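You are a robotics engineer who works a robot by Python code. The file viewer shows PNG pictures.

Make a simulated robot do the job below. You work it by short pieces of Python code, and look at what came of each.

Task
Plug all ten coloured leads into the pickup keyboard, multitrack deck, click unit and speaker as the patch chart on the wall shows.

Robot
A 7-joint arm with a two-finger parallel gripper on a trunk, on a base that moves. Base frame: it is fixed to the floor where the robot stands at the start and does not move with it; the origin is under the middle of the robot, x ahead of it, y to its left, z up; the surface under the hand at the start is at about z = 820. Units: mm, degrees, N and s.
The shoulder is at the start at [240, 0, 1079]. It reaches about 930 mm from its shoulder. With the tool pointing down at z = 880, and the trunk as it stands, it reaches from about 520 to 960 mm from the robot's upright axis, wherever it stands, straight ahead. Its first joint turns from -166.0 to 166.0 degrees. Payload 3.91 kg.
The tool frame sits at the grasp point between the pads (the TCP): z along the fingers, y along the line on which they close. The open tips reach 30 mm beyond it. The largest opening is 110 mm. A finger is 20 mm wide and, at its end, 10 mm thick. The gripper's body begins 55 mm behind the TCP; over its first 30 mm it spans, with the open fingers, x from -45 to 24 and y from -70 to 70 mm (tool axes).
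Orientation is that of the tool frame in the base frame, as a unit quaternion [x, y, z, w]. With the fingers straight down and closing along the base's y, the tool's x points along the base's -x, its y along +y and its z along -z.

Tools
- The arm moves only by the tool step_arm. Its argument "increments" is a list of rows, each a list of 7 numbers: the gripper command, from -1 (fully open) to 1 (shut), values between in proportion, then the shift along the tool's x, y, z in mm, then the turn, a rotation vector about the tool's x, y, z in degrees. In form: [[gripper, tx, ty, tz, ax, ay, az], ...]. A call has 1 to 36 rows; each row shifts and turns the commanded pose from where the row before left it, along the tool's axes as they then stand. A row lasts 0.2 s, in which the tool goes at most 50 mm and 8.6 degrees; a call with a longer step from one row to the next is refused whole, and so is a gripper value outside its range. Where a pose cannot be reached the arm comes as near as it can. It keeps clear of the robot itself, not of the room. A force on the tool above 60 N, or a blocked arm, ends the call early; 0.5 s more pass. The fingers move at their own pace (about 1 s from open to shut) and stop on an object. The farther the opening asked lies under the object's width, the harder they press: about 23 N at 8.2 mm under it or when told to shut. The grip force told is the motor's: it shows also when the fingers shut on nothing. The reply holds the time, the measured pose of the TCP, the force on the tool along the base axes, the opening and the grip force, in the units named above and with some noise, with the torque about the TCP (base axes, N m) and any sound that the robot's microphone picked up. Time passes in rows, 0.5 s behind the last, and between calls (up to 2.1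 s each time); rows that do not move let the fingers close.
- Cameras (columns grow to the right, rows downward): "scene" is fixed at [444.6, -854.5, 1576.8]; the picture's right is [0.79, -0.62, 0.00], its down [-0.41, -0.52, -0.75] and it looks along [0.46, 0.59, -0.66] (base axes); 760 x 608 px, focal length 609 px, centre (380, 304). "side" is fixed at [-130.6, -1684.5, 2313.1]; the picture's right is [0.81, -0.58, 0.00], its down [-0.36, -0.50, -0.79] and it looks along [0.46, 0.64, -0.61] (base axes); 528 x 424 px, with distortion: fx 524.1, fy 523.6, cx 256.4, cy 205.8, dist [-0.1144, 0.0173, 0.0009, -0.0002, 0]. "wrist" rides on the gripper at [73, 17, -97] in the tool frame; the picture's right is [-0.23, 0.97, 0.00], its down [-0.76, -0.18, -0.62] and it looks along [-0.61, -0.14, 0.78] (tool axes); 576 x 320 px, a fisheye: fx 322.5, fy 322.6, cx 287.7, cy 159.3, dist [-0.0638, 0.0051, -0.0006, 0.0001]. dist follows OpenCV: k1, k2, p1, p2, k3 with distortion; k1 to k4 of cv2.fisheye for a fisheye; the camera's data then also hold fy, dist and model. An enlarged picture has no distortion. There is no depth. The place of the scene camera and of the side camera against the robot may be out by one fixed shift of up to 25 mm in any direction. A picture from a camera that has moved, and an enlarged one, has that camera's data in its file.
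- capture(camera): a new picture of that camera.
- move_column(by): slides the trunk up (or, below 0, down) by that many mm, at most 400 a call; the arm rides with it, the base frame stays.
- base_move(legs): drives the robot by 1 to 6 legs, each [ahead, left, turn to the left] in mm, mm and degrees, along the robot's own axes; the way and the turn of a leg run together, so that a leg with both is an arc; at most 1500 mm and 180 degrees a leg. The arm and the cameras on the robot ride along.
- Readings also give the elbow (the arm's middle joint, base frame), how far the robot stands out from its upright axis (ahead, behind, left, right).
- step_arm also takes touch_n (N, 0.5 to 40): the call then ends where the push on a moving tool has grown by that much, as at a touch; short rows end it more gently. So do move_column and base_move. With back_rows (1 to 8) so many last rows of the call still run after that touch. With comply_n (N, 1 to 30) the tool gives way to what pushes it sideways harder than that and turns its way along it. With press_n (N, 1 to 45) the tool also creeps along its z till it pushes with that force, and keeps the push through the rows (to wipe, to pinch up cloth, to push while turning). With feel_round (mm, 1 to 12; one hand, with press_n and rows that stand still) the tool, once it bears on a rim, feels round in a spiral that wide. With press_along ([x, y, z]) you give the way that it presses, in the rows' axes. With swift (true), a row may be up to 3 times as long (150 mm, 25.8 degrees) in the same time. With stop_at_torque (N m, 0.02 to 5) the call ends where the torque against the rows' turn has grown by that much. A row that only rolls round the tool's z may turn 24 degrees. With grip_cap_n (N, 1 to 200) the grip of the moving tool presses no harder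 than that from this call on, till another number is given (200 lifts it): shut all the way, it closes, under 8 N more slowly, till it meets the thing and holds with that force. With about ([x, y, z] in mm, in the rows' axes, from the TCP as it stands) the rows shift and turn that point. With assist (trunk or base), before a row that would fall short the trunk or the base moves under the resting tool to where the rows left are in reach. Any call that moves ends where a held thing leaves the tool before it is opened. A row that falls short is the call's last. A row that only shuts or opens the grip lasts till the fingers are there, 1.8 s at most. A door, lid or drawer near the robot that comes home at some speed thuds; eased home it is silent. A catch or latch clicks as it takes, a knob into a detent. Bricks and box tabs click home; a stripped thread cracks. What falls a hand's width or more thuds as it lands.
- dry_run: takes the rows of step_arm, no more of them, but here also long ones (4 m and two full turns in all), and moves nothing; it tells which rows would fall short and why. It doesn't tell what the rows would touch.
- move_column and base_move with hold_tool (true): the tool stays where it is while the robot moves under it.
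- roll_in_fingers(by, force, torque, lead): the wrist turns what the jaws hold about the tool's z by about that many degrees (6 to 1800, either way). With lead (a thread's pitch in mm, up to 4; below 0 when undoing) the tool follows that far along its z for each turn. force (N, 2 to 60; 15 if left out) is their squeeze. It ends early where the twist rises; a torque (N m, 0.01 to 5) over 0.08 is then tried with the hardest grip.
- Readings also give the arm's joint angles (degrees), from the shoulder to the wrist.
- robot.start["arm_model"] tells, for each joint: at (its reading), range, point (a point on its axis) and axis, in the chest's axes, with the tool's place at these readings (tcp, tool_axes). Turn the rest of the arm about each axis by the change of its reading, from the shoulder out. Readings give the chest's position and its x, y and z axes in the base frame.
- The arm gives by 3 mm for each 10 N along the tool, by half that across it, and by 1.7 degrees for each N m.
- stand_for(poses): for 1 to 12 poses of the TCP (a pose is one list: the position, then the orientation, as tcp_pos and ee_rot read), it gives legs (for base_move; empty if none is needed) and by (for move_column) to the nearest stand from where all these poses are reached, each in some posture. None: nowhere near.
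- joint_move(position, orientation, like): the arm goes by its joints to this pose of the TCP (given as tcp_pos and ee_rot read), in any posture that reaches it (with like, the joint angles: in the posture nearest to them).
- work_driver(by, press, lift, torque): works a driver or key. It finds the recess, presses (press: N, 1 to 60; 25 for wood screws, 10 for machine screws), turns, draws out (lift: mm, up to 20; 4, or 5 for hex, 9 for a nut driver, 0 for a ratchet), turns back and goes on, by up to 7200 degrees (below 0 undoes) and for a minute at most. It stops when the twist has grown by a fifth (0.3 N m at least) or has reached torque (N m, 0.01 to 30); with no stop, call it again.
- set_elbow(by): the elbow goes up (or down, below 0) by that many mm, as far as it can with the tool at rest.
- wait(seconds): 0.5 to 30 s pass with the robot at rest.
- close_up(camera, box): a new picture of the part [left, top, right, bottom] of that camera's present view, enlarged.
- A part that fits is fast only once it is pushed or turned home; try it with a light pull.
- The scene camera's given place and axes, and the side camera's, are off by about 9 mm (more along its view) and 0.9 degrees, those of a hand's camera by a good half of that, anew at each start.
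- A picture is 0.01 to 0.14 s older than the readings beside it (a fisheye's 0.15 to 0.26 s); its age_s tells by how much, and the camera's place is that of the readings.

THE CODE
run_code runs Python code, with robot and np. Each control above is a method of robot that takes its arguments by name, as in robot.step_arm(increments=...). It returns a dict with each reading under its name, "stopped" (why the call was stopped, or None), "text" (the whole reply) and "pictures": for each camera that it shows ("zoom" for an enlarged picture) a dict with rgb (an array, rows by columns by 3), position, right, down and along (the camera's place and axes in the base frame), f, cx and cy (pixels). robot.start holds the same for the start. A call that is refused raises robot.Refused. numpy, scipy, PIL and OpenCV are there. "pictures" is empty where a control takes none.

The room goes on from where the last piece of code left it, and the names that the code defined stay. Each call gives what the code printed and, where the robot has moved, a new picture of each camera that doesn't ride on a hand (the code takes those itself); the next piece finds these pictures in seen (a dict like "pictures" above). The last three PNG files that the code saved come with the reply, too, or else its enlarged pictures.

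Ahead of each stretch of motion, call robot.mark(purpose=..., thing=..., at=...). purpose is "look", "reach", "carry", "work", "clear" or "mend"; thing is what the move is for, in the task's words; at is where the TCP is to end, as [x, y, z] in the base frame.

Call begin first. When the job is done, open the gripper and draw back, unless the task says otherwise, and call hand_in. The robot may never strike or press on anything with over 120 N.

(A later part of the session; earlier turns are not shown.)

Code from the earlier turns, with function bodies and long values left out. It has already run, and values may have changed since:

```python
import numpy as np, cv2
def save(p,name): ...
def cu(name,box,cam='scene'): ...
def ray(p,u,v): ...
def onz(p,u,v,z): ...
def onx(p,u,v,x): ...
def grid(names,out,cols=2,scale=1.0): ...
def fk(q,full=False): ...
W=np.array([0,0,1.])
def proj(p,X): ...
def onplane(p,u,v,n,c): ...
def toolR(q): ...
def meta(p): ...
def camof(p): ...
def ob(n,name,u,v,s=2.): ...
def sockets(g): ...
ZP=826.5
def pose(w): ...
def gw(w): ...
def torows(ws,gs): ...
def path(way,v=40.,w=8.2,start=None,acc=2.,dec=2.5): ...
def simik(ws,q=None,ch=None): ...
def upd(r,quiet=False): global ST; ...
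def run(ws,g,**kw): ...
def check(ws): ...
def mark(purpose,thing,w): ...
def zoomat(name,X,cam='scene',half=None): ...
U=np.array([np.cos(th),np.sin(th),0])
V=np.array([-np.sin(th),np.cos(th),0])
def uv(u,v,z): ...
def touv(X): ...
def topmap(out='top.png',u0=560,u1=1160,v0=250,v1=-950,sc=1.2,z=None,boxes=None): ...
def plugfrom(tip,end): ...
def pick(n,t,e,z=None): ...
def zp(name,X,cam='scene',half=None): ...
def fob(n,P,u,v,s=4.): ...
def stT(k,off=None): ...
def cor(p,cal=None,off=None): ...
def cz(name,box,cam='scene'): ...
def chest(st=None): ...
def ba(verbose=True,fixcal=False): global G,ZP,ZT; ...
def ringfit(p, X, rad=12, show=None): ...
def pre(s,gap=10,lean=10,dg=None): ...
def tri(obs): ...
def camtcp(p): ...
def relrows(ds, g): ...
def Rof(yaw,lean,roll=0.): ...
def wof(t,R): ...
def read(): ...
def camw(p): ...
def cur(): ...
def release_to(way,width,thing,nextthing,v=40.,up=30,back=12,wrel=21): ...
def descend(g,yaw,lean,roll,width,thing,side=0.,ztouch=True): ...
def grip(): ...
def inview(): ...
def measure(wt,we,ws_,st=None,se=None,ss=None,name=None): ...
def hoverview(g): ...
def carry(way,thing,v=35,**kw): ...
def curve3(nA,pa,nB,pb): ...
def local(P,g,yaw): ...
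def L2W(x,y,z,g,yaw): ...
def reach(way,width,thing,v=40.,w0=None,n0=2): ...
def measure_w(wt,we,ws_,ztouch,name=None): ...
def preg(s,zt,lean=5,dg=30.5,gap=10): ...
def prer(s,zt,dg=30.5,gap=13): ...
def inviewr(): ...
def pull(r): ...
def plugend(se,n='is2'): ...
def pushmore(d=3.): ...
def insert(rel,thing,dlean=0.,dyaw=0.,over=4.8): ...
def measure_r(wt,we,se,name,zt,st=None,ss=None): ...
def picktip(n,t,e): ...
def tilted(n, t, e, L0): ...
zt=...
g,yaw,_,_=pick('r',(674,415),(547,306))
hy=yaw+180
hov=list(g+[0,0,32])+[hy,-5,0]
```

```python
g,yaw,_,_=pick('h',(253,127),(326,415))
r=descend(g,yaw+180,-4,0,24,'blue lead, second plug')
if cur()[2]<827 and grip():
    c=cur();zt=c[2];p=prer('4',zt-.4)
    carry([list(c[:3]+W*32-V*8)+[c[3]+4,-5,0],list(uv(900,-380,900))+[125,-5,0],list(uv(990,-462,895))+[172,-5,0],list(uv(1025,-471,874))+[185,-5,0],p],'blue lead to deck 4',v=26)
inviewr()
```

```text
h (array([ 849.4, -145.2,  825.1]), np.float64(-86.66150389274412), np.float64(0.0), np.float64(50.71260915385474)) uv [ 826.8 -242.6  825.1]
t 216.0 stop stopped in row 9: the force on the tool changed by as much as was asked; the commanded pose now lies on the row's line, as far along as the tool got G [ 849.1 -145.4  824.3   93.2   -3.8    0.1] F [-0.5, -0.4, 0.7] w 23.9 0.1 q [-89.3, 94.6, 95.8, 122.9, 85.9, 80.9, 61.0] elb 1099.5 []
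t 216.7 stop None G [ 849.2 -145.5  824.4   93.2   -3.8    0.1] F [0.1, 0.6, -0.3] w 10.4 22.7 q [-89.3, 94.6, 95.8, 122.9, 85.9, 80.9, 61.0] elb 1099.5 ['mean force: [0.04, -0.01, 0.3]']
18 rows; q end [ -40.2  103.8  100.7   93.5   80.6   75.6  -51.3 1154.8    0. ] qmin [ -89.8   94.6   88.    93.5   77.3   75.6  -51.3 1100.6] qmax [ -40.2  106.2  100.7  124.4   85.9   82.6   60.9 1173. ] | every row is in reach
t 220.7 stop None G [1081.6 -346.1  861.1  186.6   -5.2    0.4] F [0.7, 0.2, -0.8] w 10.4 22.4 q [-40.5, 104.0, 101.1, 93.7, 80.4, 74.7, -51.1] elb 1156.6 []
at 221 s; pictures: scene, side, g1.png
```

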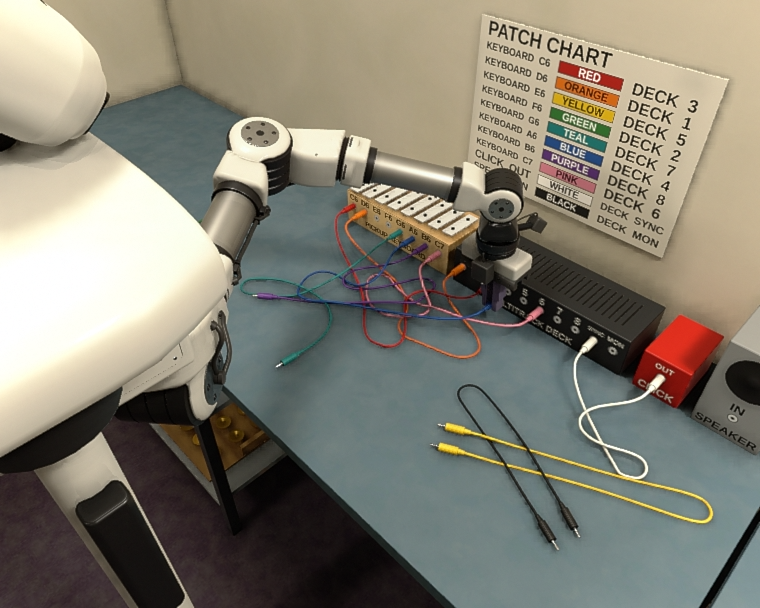

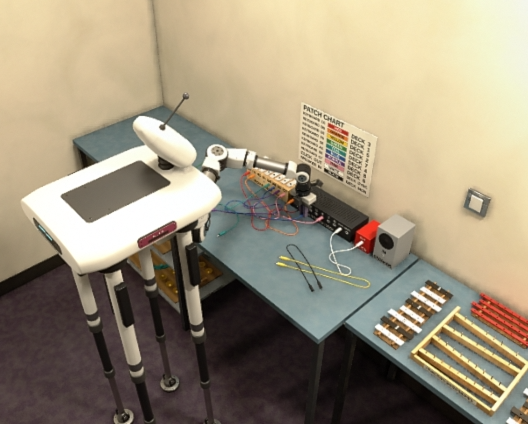

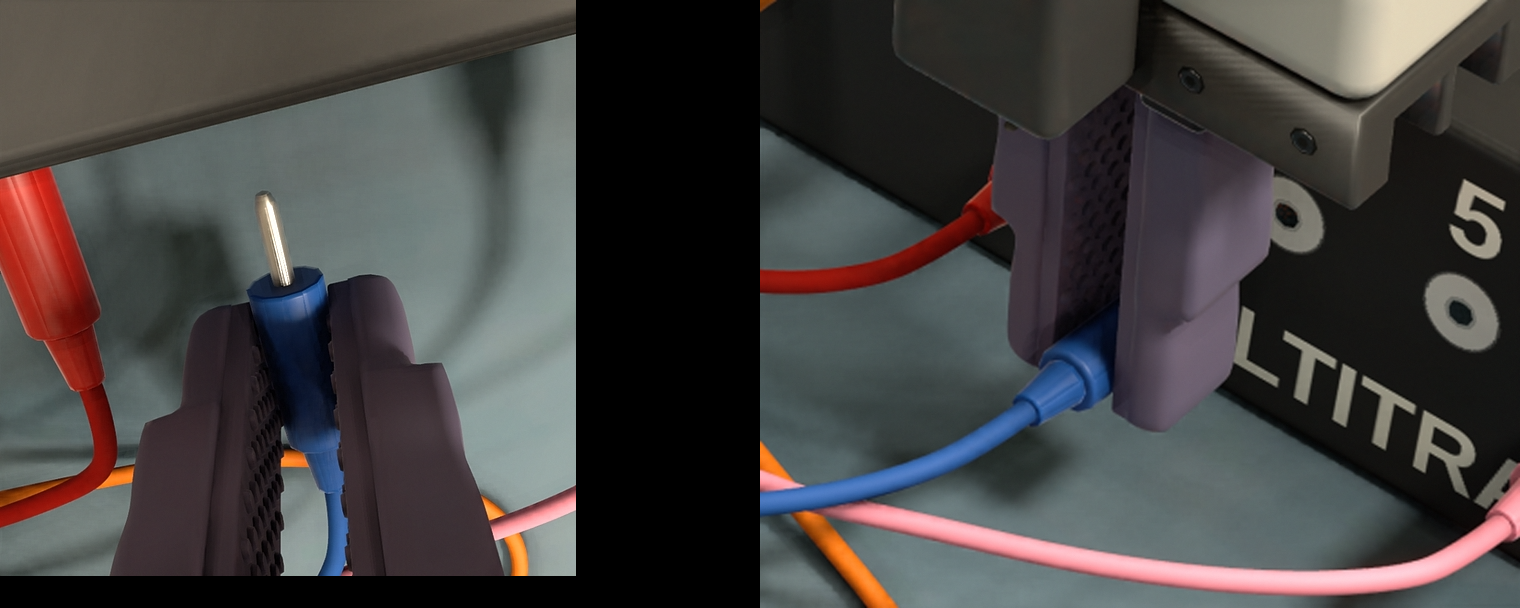

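```python
rel=measure_r((262,191),(334,487),(268,409),'4',zt-.4,None,(527,215))
print(touv(tri([('i2',86,384),('is2',215,216)])[0]))
if np.abs(touv(rel)[1:]).max()<3.5: print(insert(rel,'blue plug into deck 4'))
topmap();zp('r',uv(790,-170,826),half=62);inviewr();grid(['r','is2'],'g1.png')
```

```text
socket by scene [1077.9 -471.4  863.8]
tip [1061.6 -469.8  861.6] None tipw [1061.6 -469.8  861.6] end [1010.5 -469.6  862.2] [0.1, 0.4] model [1077.9 -471.2  864.2] yaw,pitch,len [ 6.5 -0.7 51.2] G [1034.3 -469.   861.1] cw [1034.2 -469.6  860.5] dz by touch 1.6
rel [16.3 -1.2  2.4]
[1039.8 -435.7  864.8]
t 223.7 stop None G [1112.2 -344.5  864.   186.7   -3.9    0. ] F [-15.6, -0.5, -3.2] w 10.4 22.8 q [-36.1, 102.8, 101.6, 84.8, 78.9, 77.2, -46.5] elb 1148.9 ['mean force: [-15.27, -0.69, -3.3]', 'heard: snap']
went [30.5 -2.   2.9] needed 30.8
t 224.5 stop None G [1112.2 -344.2  864.1  186.7   -4.8    0.1] F [0.7, -1.1, -4.8] w 10.4 22.8 q [-36.7, 103.0, 101.5, 85.9, 79.5, 76.4, -47.2] elb 1150.9 ['mean force: [-0.33, -0.09, -4.81]']
after pull [30.6 -1.7  3. ]
True
at 225 s; pictures: scene, side, top.png, g1.png
```

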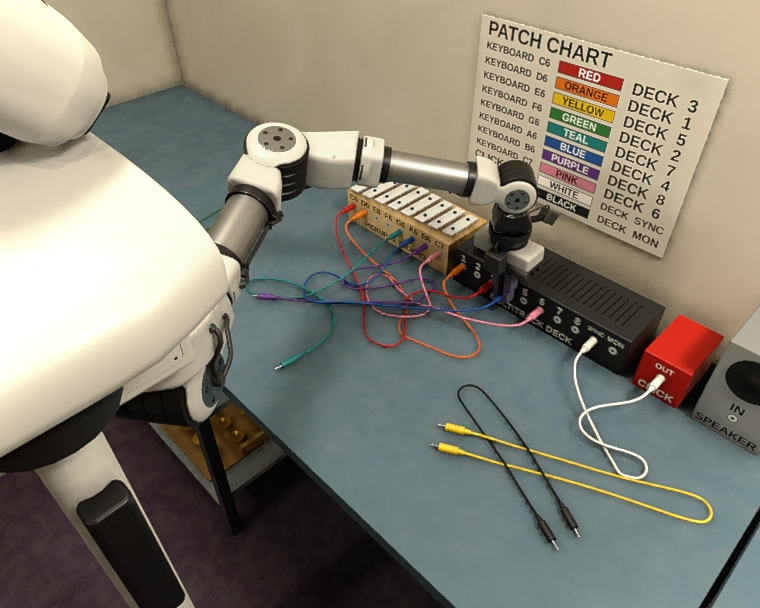

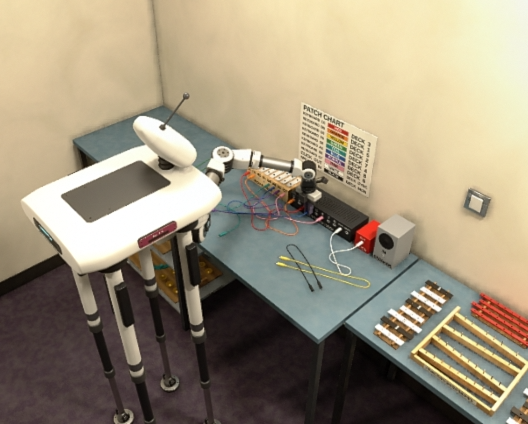

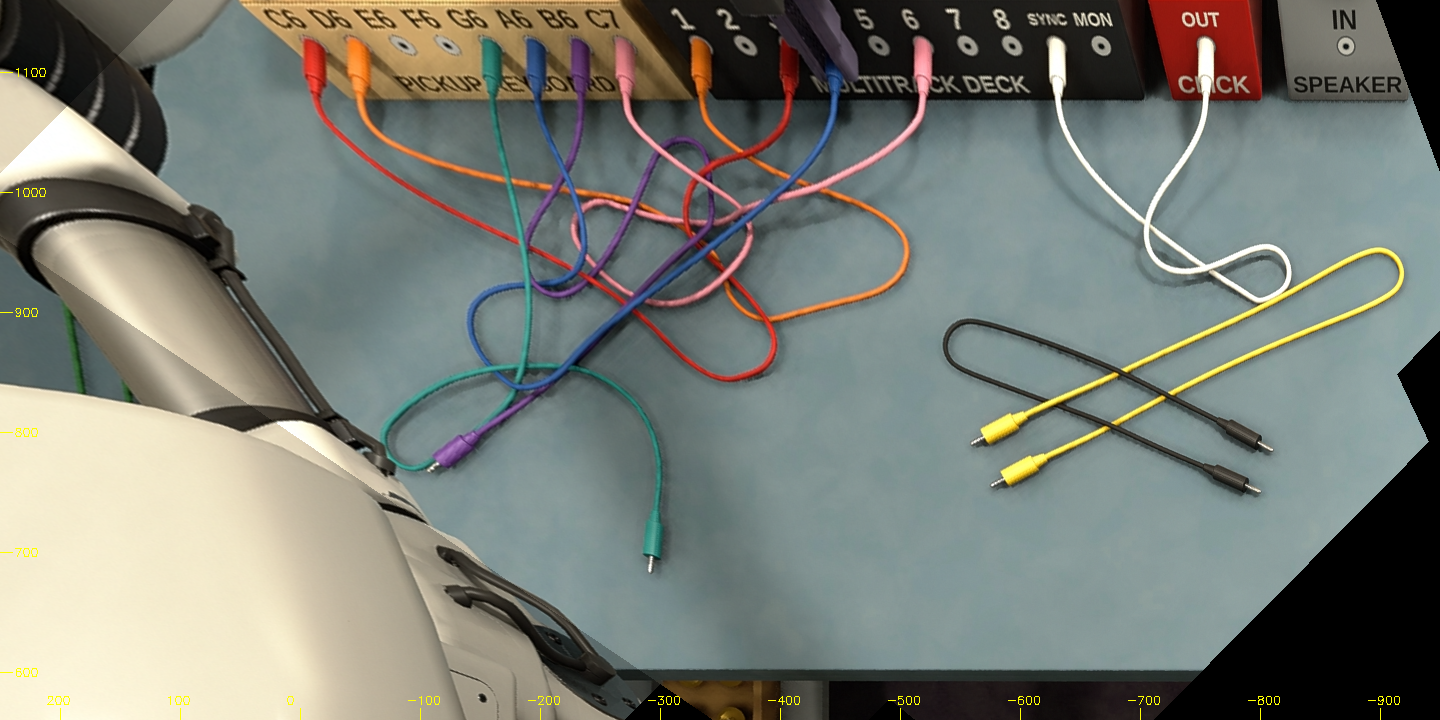

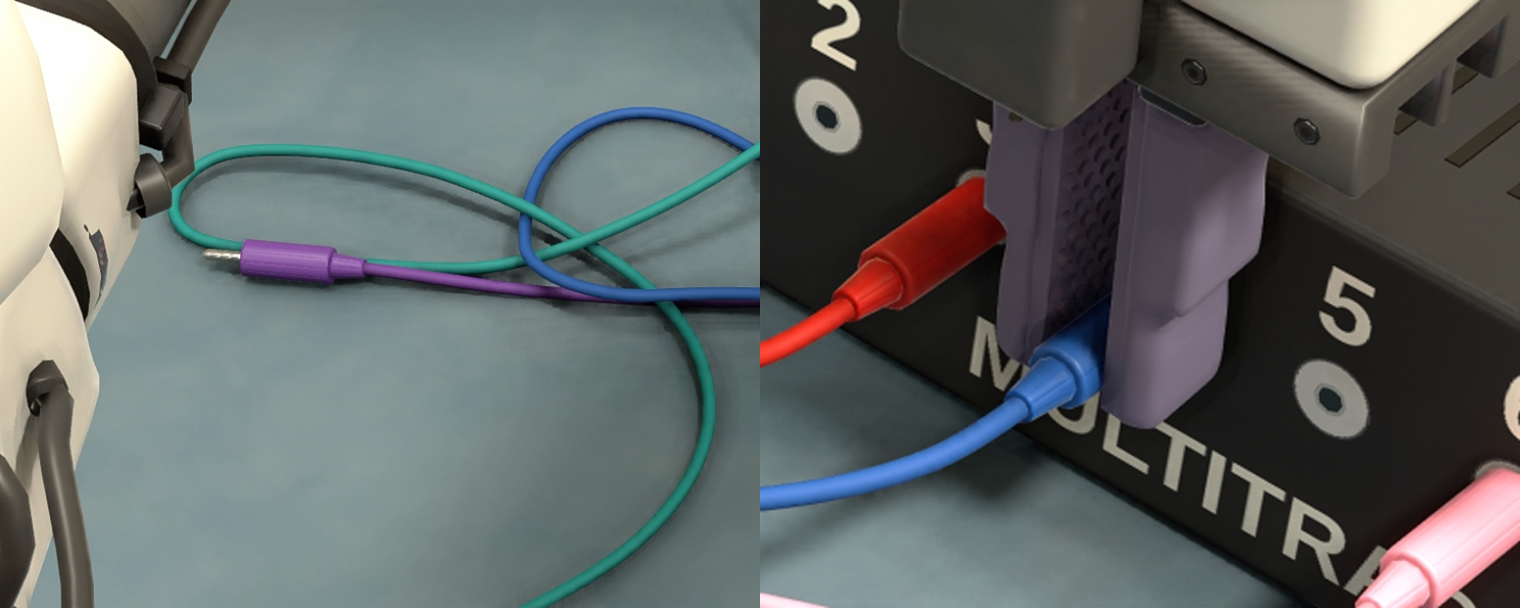

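```python
zp('r',uv(715,-293,826),half=40);grid(['r'],'g2.png',cols=1)
g,yaw,_,_=plugfrom(uv(684,-293,ZP),uv(736,-295,ZP));yaw%=360;hy=yaw-180;print(g,yaw)
hov=list(g+[0,0,32])+[hy,-7,0]
release_to([list(uv(880,-380,920))+[100,-6,0],list(g+[15,-8,58])+[hy+14,-7,0],hov],26,'blue plug in deck 4','teal lead, second plug',up=36)
hoverview(g)
```

```text
[ 742.8 -209.5  825.1] 184.4474018382342
26 rows; q end [ -96.    88.2   87.3  142.7   84.1   98.   135.4 1066.7    0. ] qmin [ -96.    88.2   81.3   85.8   73.4   76.4  -47.9 1066.7] qmax [ -36.7  107.5  101.5  142.7   84.1   98.1  135.4 1181.8] | every row is in reach
t 231.4 stop None G [ 741.1 -212.1  857.1    4.6   -6.7   -0.3] F [0.7, -0.8, 0.9] w 25.5 0.0 q [-96.3, 88.3, 87.2, 143.1, 83.9, 97.6, 135.1] elb 1066.0 []
at 231 s; pictures: scene, side, g2.png, g1.png
```

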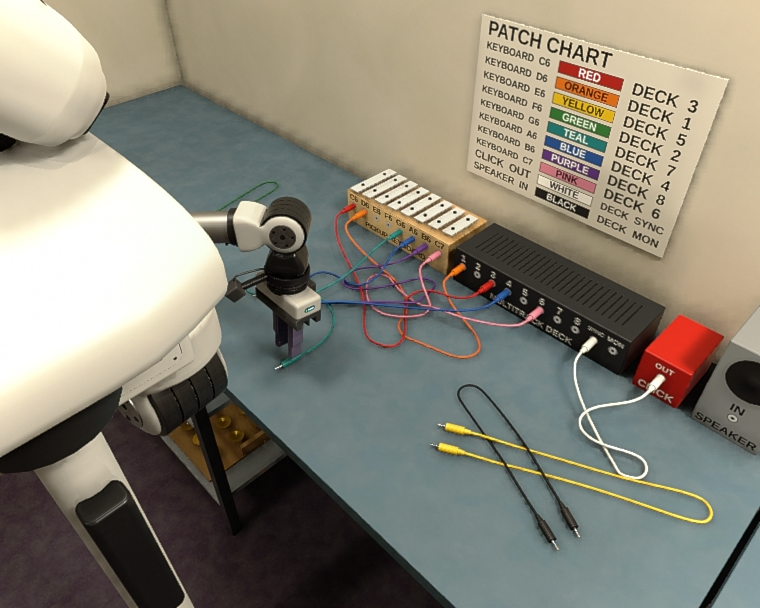

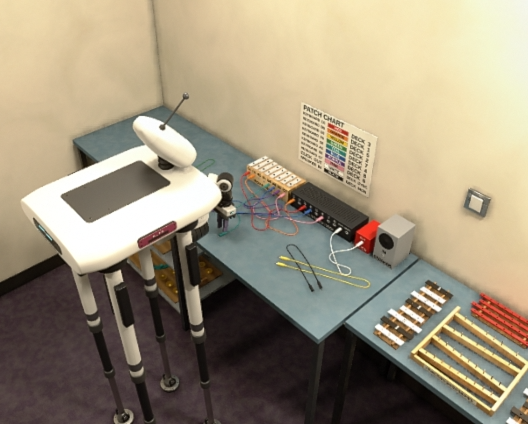

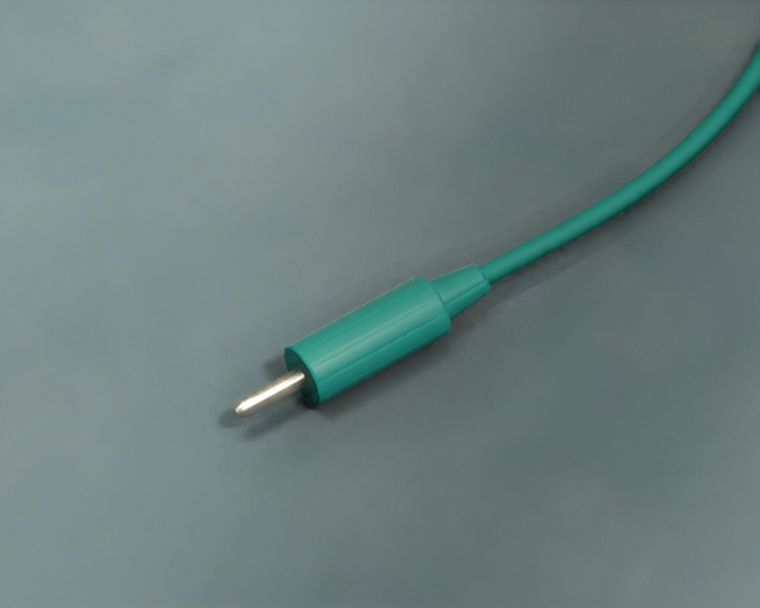

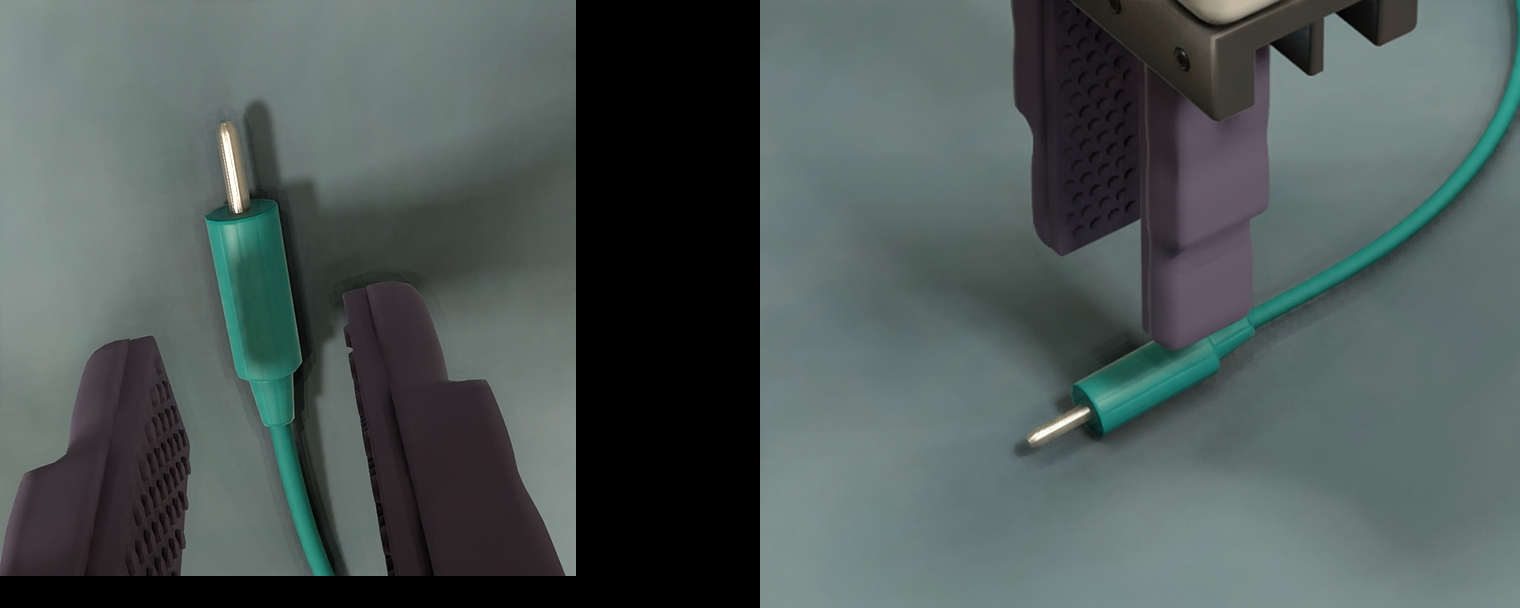

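```python
g,yaw,_,_=pick('h',(225,121),(278,420))
r=descend(g,yaw+180,-6,0,26,'teal lead, second plug')
if cur()[2]<827.5 and grip():
    c=cur();zt=c[2];p=prer('7',zt);p[4]=-6
    ws=path([list(c[:3]+W*32+U*6-V*6)+[c[3]+12,-6,0],list(uv(810,-410,885))+[85,-6,0],list(uv(915,-505,890))+[135,-6,0]],v=26)
    if check(ws): mark('carry','teal lead to deck 7',p);run(ws,1)
zp('r',uv(890,-250,826),half=95);grid(['r'],'g1.png',cols=1)
```

```text
h (array([ 739.5, -213.3,  825.1]), np.float64(-178.51720111940364), np.float64(0.0), np.float64(51.11803536935242)) uv [ 709.8 -297.5  825.1]
t 233.7 stop stopped in row 9: the force on the tool changed by as much as was asked; the commanded pose now lies on the row's line, as far along as the tool got G [ 739.5 -211.6  825.4    1.6   -6.4    0.1] F [0.2, 0.4, 0.6] w 25.5 0.1 q [-96.7, 86.7, 93.3, 143.7, 90.4, 95.5, 138.1] elb 1050.7 []
t 234.4 stop None G [ 738.5 -211.6  825.4    1.5   -6.3    0.1] F [0.6, 0.6, -0.5] w 10.8 22.9 q [-96.9, 86.7, 93.3, 143.8, 90.4, 95.5, 138.3] elb 1054.2 ['mean force: [-0.14, -0.24, 0.45]']
19 rows; q end [ -50.2   98.8   88.7  117.2   83.1   81.3  -15.1 1132.6    0. ] qmin [ -96.9   86.7   84.2  117.2   79.    81.3  -15.1 1053.6] qmax [ -50.2   98.8   93.4  143.8   90.5   96.6  138.3 1132.6] | every row is in reach
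t 238.6 stop None G [ 968.3 -395.9  890.   134.8   -5.9   -0.1] F [0.3, 0.0, -0.1] w 10.8 23.2 q [-50.1, 100.2, 88.8, 117.1, 82.0, 80.8, -14.9] elb 1139.5 []
at 239 s; pictures: scene, side, g1.png
```

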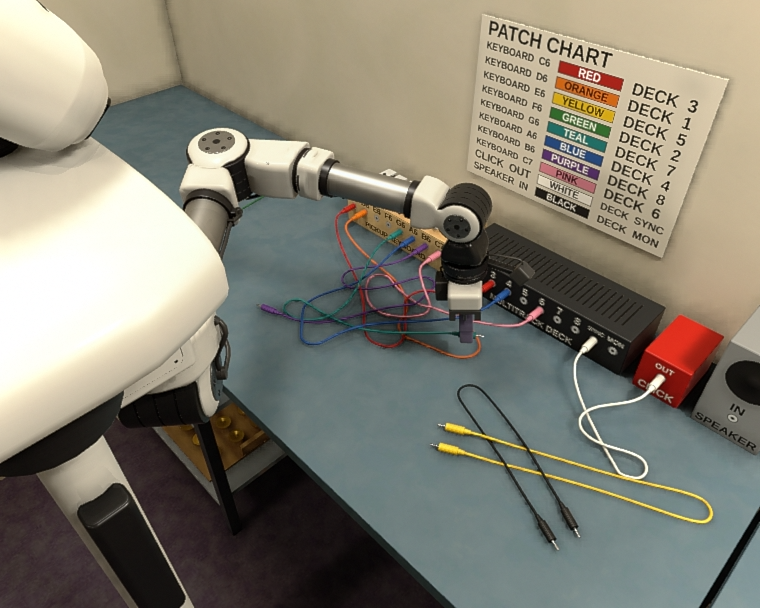

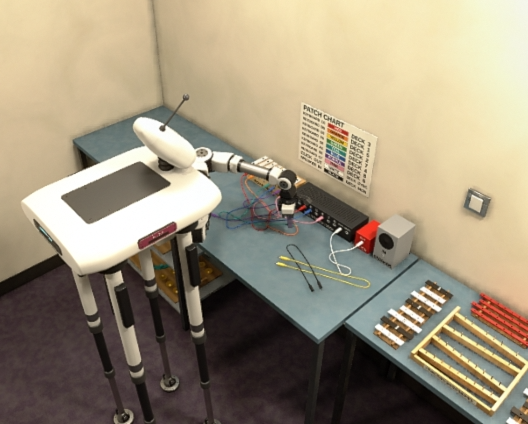

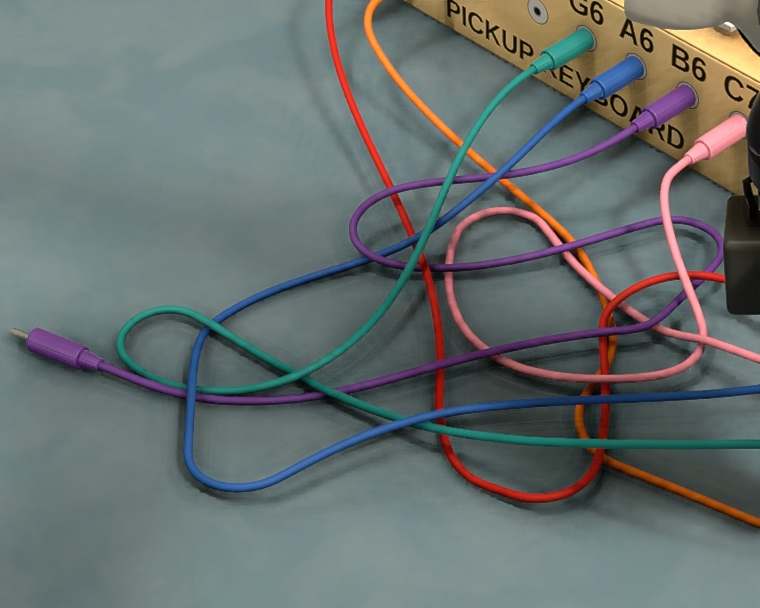

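```python
carry([list(uv(995,-566,880))+[175,-6,0],p],'teal lead to deck 7',v=22)
inviewr()
```

```text
10 rows; q end [ -28.1  100.2   97.1   89.7   85.    80.1  -60.8 1131.     0. ] qmin [ -50.1  100.2   88.8   89.7   82.    80.1  -60.8 1131. ] qmax [ -28.1  101.8   97.1  117.    85.    80.8  -14.8 1143.5] | every row is in reach
t 241.0 stop None G [1093.8 -452.3  865.   186.8   -6.2   -0.1] F [0.4, -0.6, 0.1] w 10.8 23.0 q [-28.3, 99.3, 96.6, 90.1, 86.2, 80.5, -61.3] elb 1130.0 []
at 241 s; pictures: scene, side, g1.png
```

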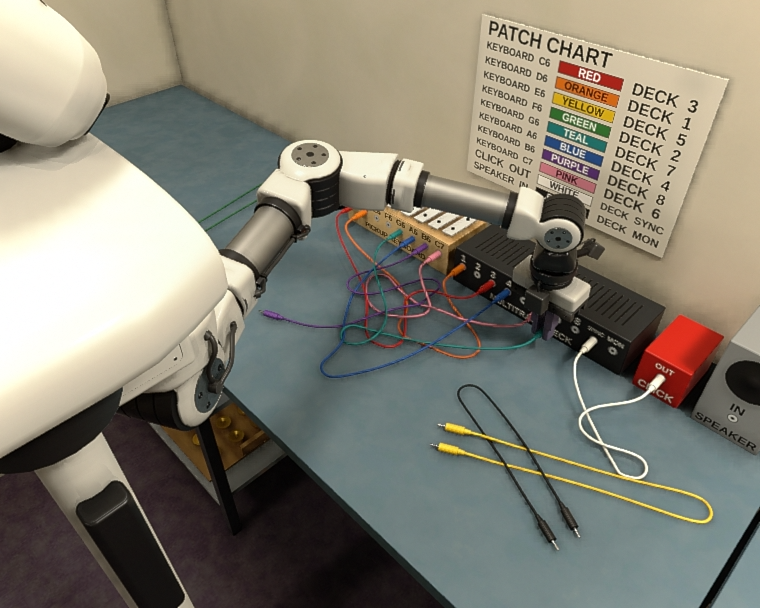

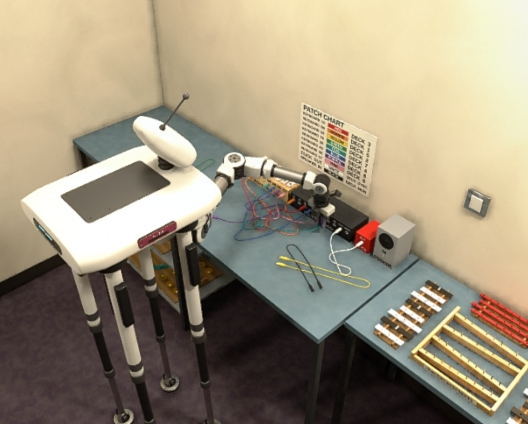

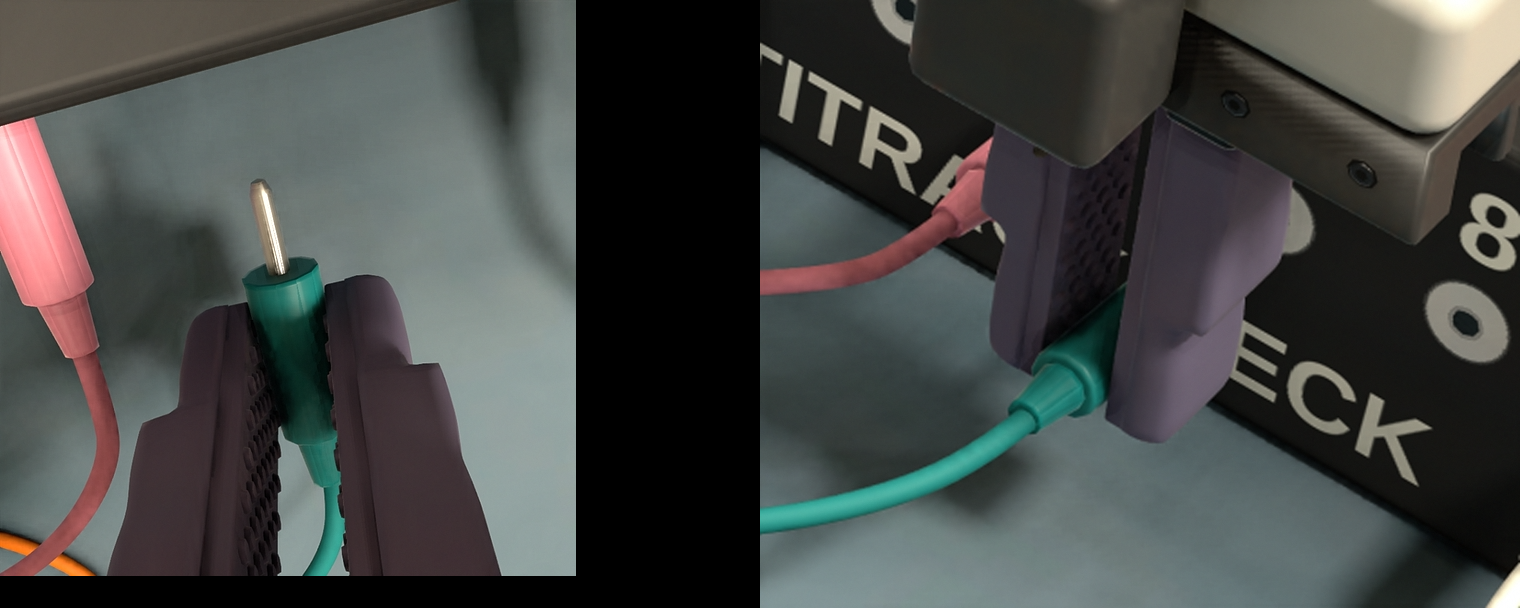

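```python
rel=measure_r((259,179),(330,482),(263,416),'7',zt,None,(706,322))
ref=tri([('i2',83,354),('is2',186,221)])[0];print(touv(ref))
rel[2]-=.4
if np.abs(touv(rel)[1:]).max()<3.5: print(insert(rel,'teal plug into deck 7'))
topmap();zp('r',uv(840,-270,826),half=85);inviewr();grid(['r','is2'],'g1.png')
```

```text
socket by scene [1077.9 -611.2  863.9]
tip [1062.9 -576.4  864.4] None tipw [1062.9 -576.4  864.4] end [1010.7 -575.8  865. ] [0.2, 0.6] model [1077.9 -576.1  864.2] yaw,pitch,len [ 6.1 -0.7 52.2] G [1034.1 -575.9  865. ] cw [1034.3 -576.   864.8] dz by touch -0.9
rel [15.1 -0.  -0.3]
[1041.6 -540.8  861.9]
t 243.7 stop None G [1122.5 -448.3  864.6  186.5   -5.7   -0.2] F [-12.5, 0.1, 2.9] w 10.6 23.0 q [-25.0, 98.3, 97.0, 82.0, 85.5, 81.3, -56.1] elb 1125.1 ['mean force: [-12.96, -0.96, 3.02]', 'heard: snap']
went [29.   0.6 -0.4] needed 29.6
t 244.5 stop None G [1122.3 -449.5  864.1  186.6   -6.4   -0. ] F [0.1, -0.6, 1.6] w 10.6 23.3 q [-25.4, 98.5, 97.0, 82.9, 86.0, 80.7, -56.9] elb 1124.9 ['mean force: [-0.54, -0.36, 1.86]']
after pull [28.6 -0.6 -1. ]
True
at 245 s; pictures: scene, side, top.png, g1.png
```

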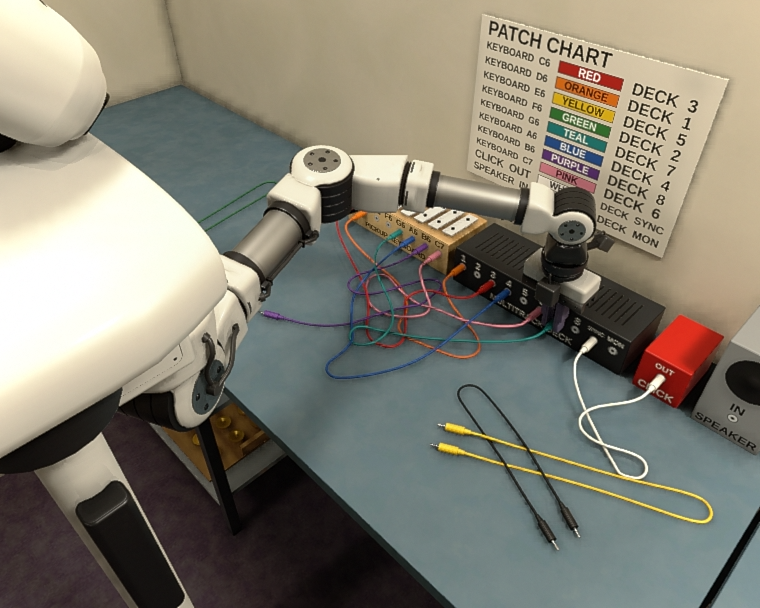

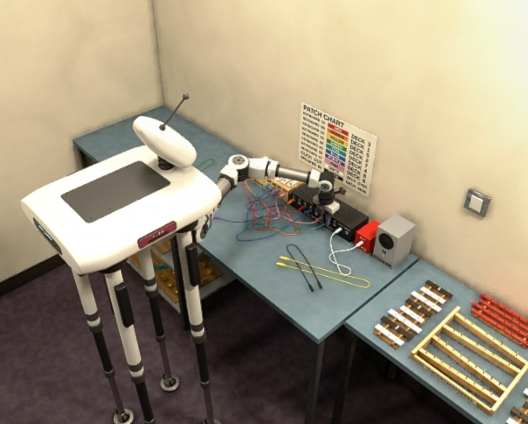

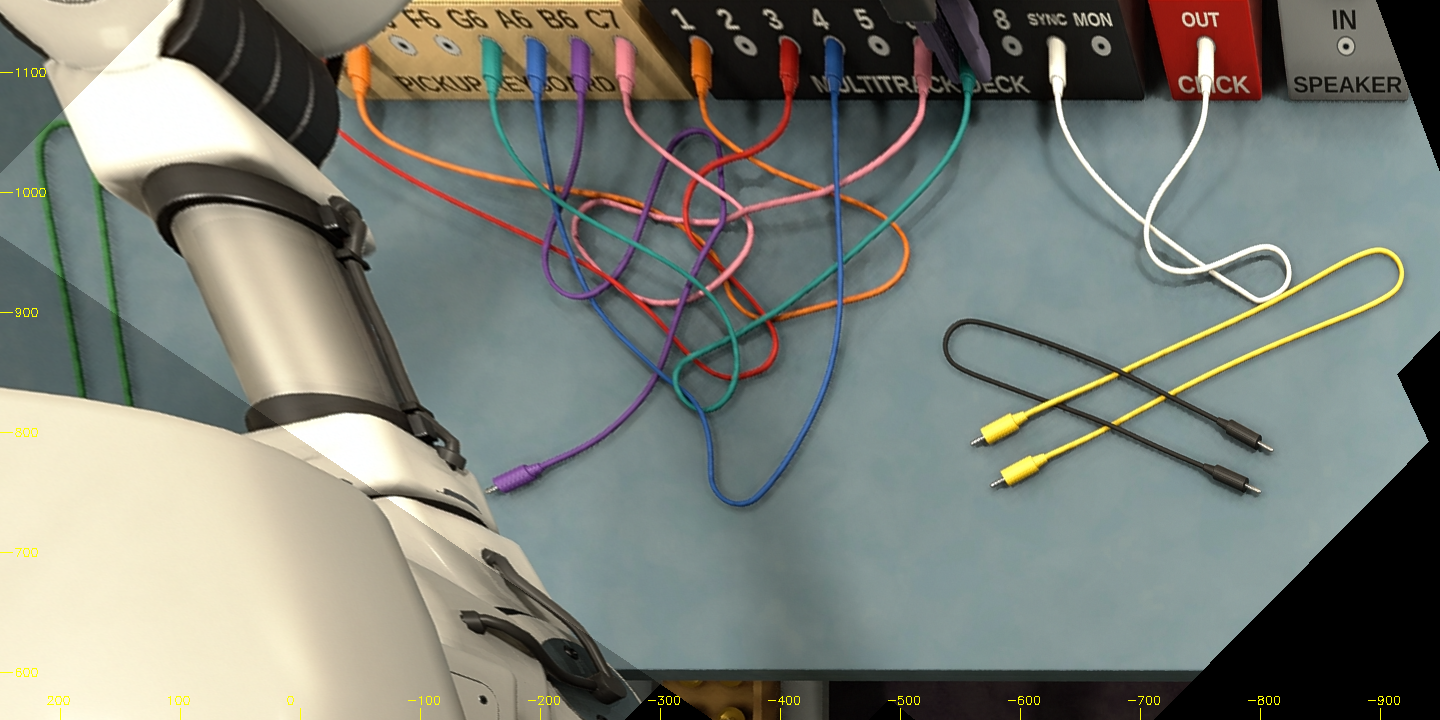

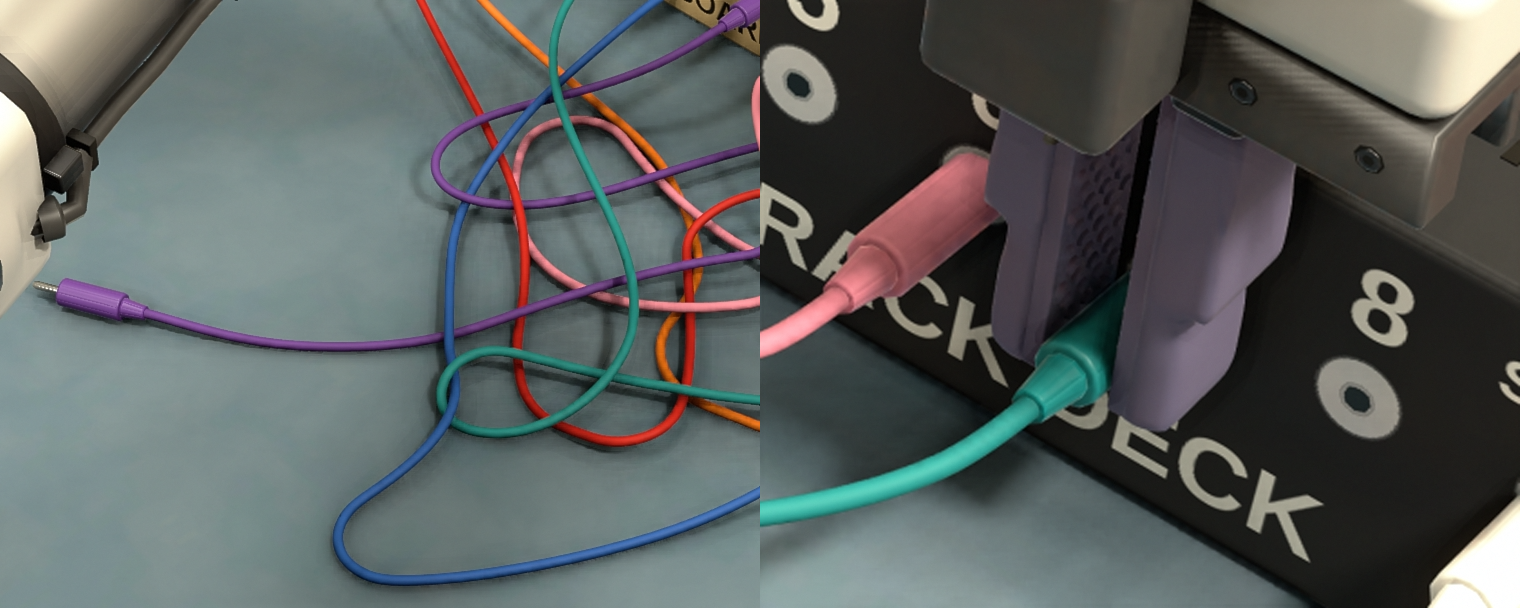

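```python
g,yaw,_,_=pick('r',(34,285),(146,313))
hov=list(g+[0,0,32])+[yaw,5,0]
release_to([list(uv(900,-420,925))+[160,0,0],list(g+[15,-25,62])+[yaw+5,5,0],hov],26,'teal plug in deck 7','purple lead, second plug',up=36)
hoverview(g)
```

```text
r (array([776.7, -95. , 825.1]), np.float64(122.36526645784579), np.float64(0.0), np.float64(51.27811844178333)) uv [ 760.5 -184.3  825.1]
16 rows; q end [-101.    93.9   89.8  129.7   89.8   91.7   35.9 1099.8    0. ] qmin [-101.    93.9   83.3   82.8   76.1   80.7  -58.  1099.8] qmax [ -25.4  103.5   97.   129.9   89.8   93.9   35.9 1160.4] | every row is in reach
t 249.3 stop None G [773.8 -94.6 856.1 122.6   5.2   0.2] F [0.4, -0.6, 0.4] w 25.5 0.1 q [-101.4, 93.5, 90.0, 130.2, 90.2, 92.0, 35.7] elb 1098.1 []
at 249 s; pictures: scene, side, g1.png
```

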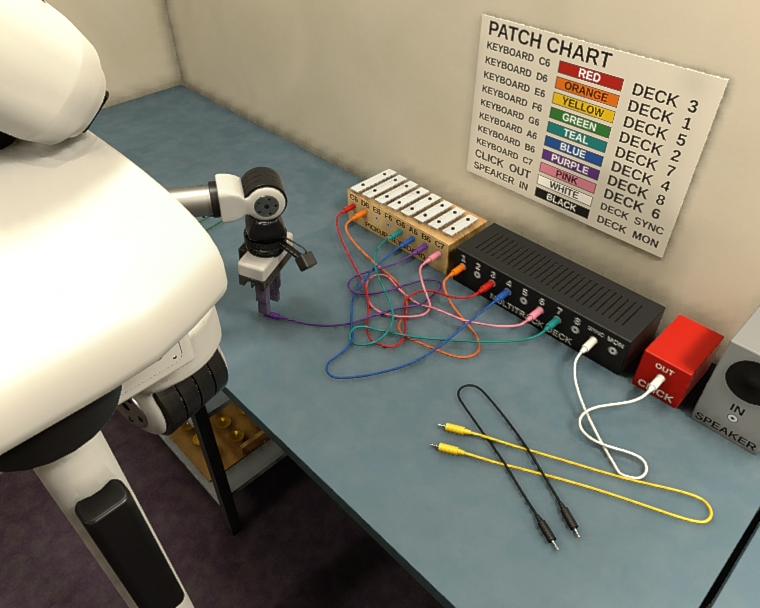

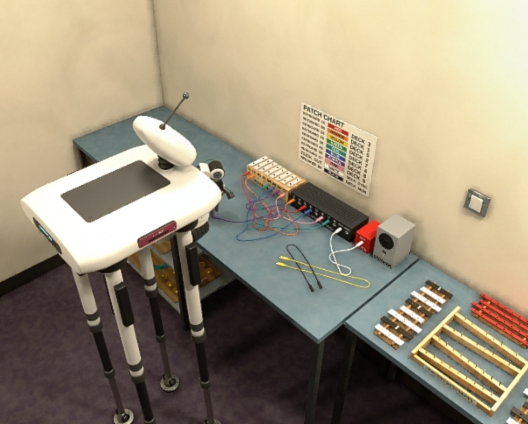

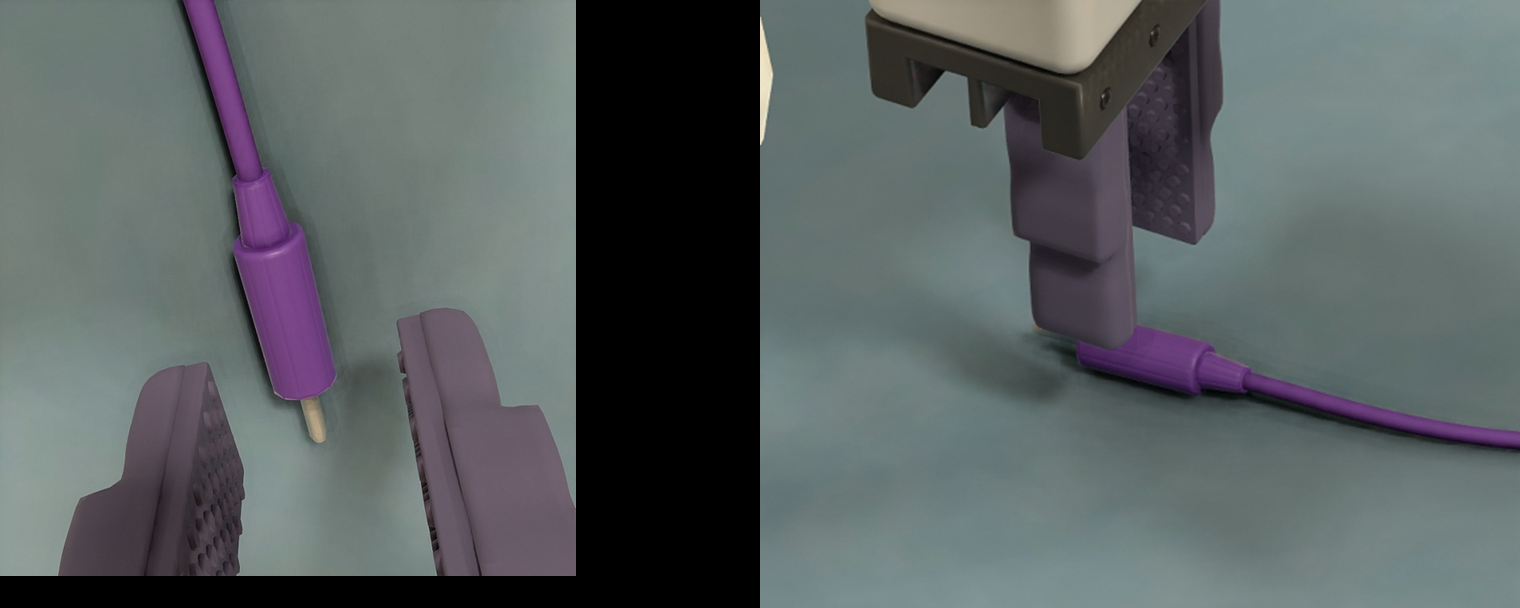

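```python
g,yaw,_,_=pick('h',(320,442),(251,177))
r=descend(g,yaw,5,0,26,'purple lead, second plug')
if cur()[2]<827.5 and grip():
    c=cur();zt=c[2];p=preg('8',zt)
    ws=path([list(c[:3]+W*40+U*8-V*4)+[c[3]-10,5,0],list(uv(850,-290,940))+[50,5,0],list(uv(920,-430,930))+[5,5,0],list(uv(960,-510,912))+[-5,5,0]],v=26)
    if check(ws): mark('carry','purple lead to deck 8',p);run(ws,1)
zp('r',uv(920,-380,846),half=100);grid(['r'],'g1.png',cols=1)
```

```text
h (array([777.5, -93.4, 825.1]), np.float64(121.78504924809273), np.float64(0.0), np.float64(51.117488015035384)) uv [ 761.5 -182.8  825.1]
t 251.7 stop stopped in row 9: the force on the tool changed by as much as was asked; the commanded pose now lies on the row's line, as far along as the tool got G [779.3 -94.6 824.9 121.6   5.1   0.1] F [0.6, 0.0, 0.4] w 25.5 0.0 q [-100.3, 91.6, 94.5, 129.3, 94.6, 89.7, 36.3] elb 1083.9 []
t 252.4 stop None G [779.3 -94.5 824.9 121.6   5.1   0.1] F [-0.7, 0.1, 0.1] w 11.0 23.1 q [-100.3, 91.6, 94.5, 129.3, 94.6, 89.7, 36.3] elb 1083.9 ['mean force: [0.54, 0.23, 0.06]']
22 rows; q end [ -43.9   95.3   84.2  108.2   87.1   90.8  127.4 1113.7    0. ] qmin [-100.4   91.6   78.4  108.2   82.    89.7   36.4 1084. ] qmax [ -43.9   97.7   94.5  129.4   94.5   94.9  127.4 1131.6] | every row is in reach
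t 257.2 stop None G [1012.2 -393.3  912.    -5.     5.2   -0.1] F [0.0, 0.3, -0.4] w 11.0 23.0 q [-44.2, 95.2, 84.3, 108.4, 87.3, 90.5, 127.5] elb 1114.7 []
at 257 s; pictures: scene, side, g1.png
```

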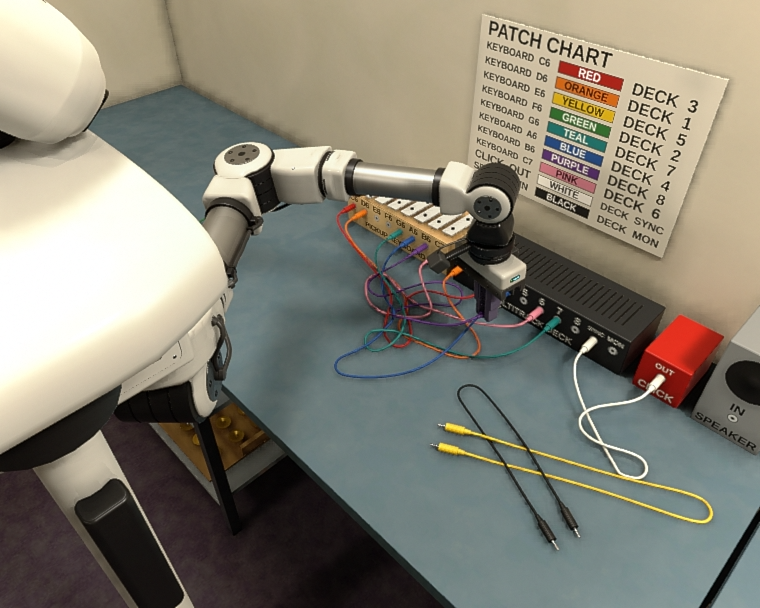

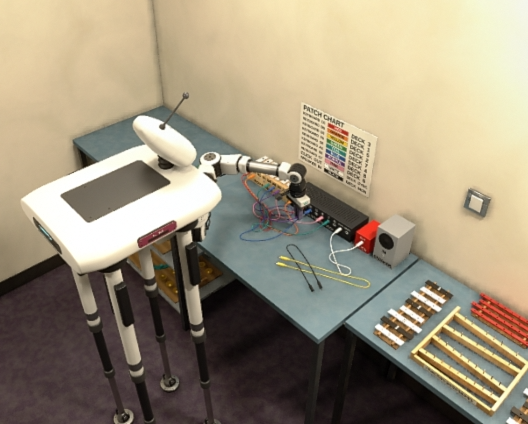

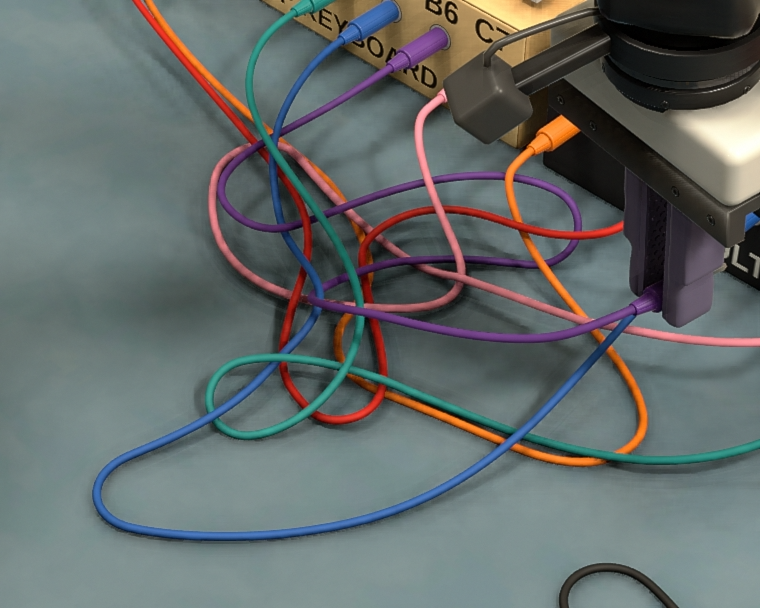

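```python
carry([list(uv(1005,-598,895))+[2,5,0],list(uv(1030,-611,873))+[6,5,0],p],'purple lead to deck 8',v=20)
inview()
```

```text
10 rows; q end [ -23.    92.6   90.4   85.    91.8   87.4  118.2 1093.4    0. ] qmin [ -44.    92.6   84.2   85.    87.3   87.4  117.8 1093.4] qmax [ -23.    95.6   90.4  108.1   91.8   90.6  127.6 1115.1] | every row is in reach
t 259.7 stop None G [1100.9 -487.6  863.8    6.8    5.3   -0. ] F [-0.2, -0.4, 0.1] w 11.0 22.5 q [-23.1, 93.0, 90.8, 85.5, 91.6, 87.0, 117.7] elb 1099.4 []
at 260 s; pictures: scene, side, g1.png
```

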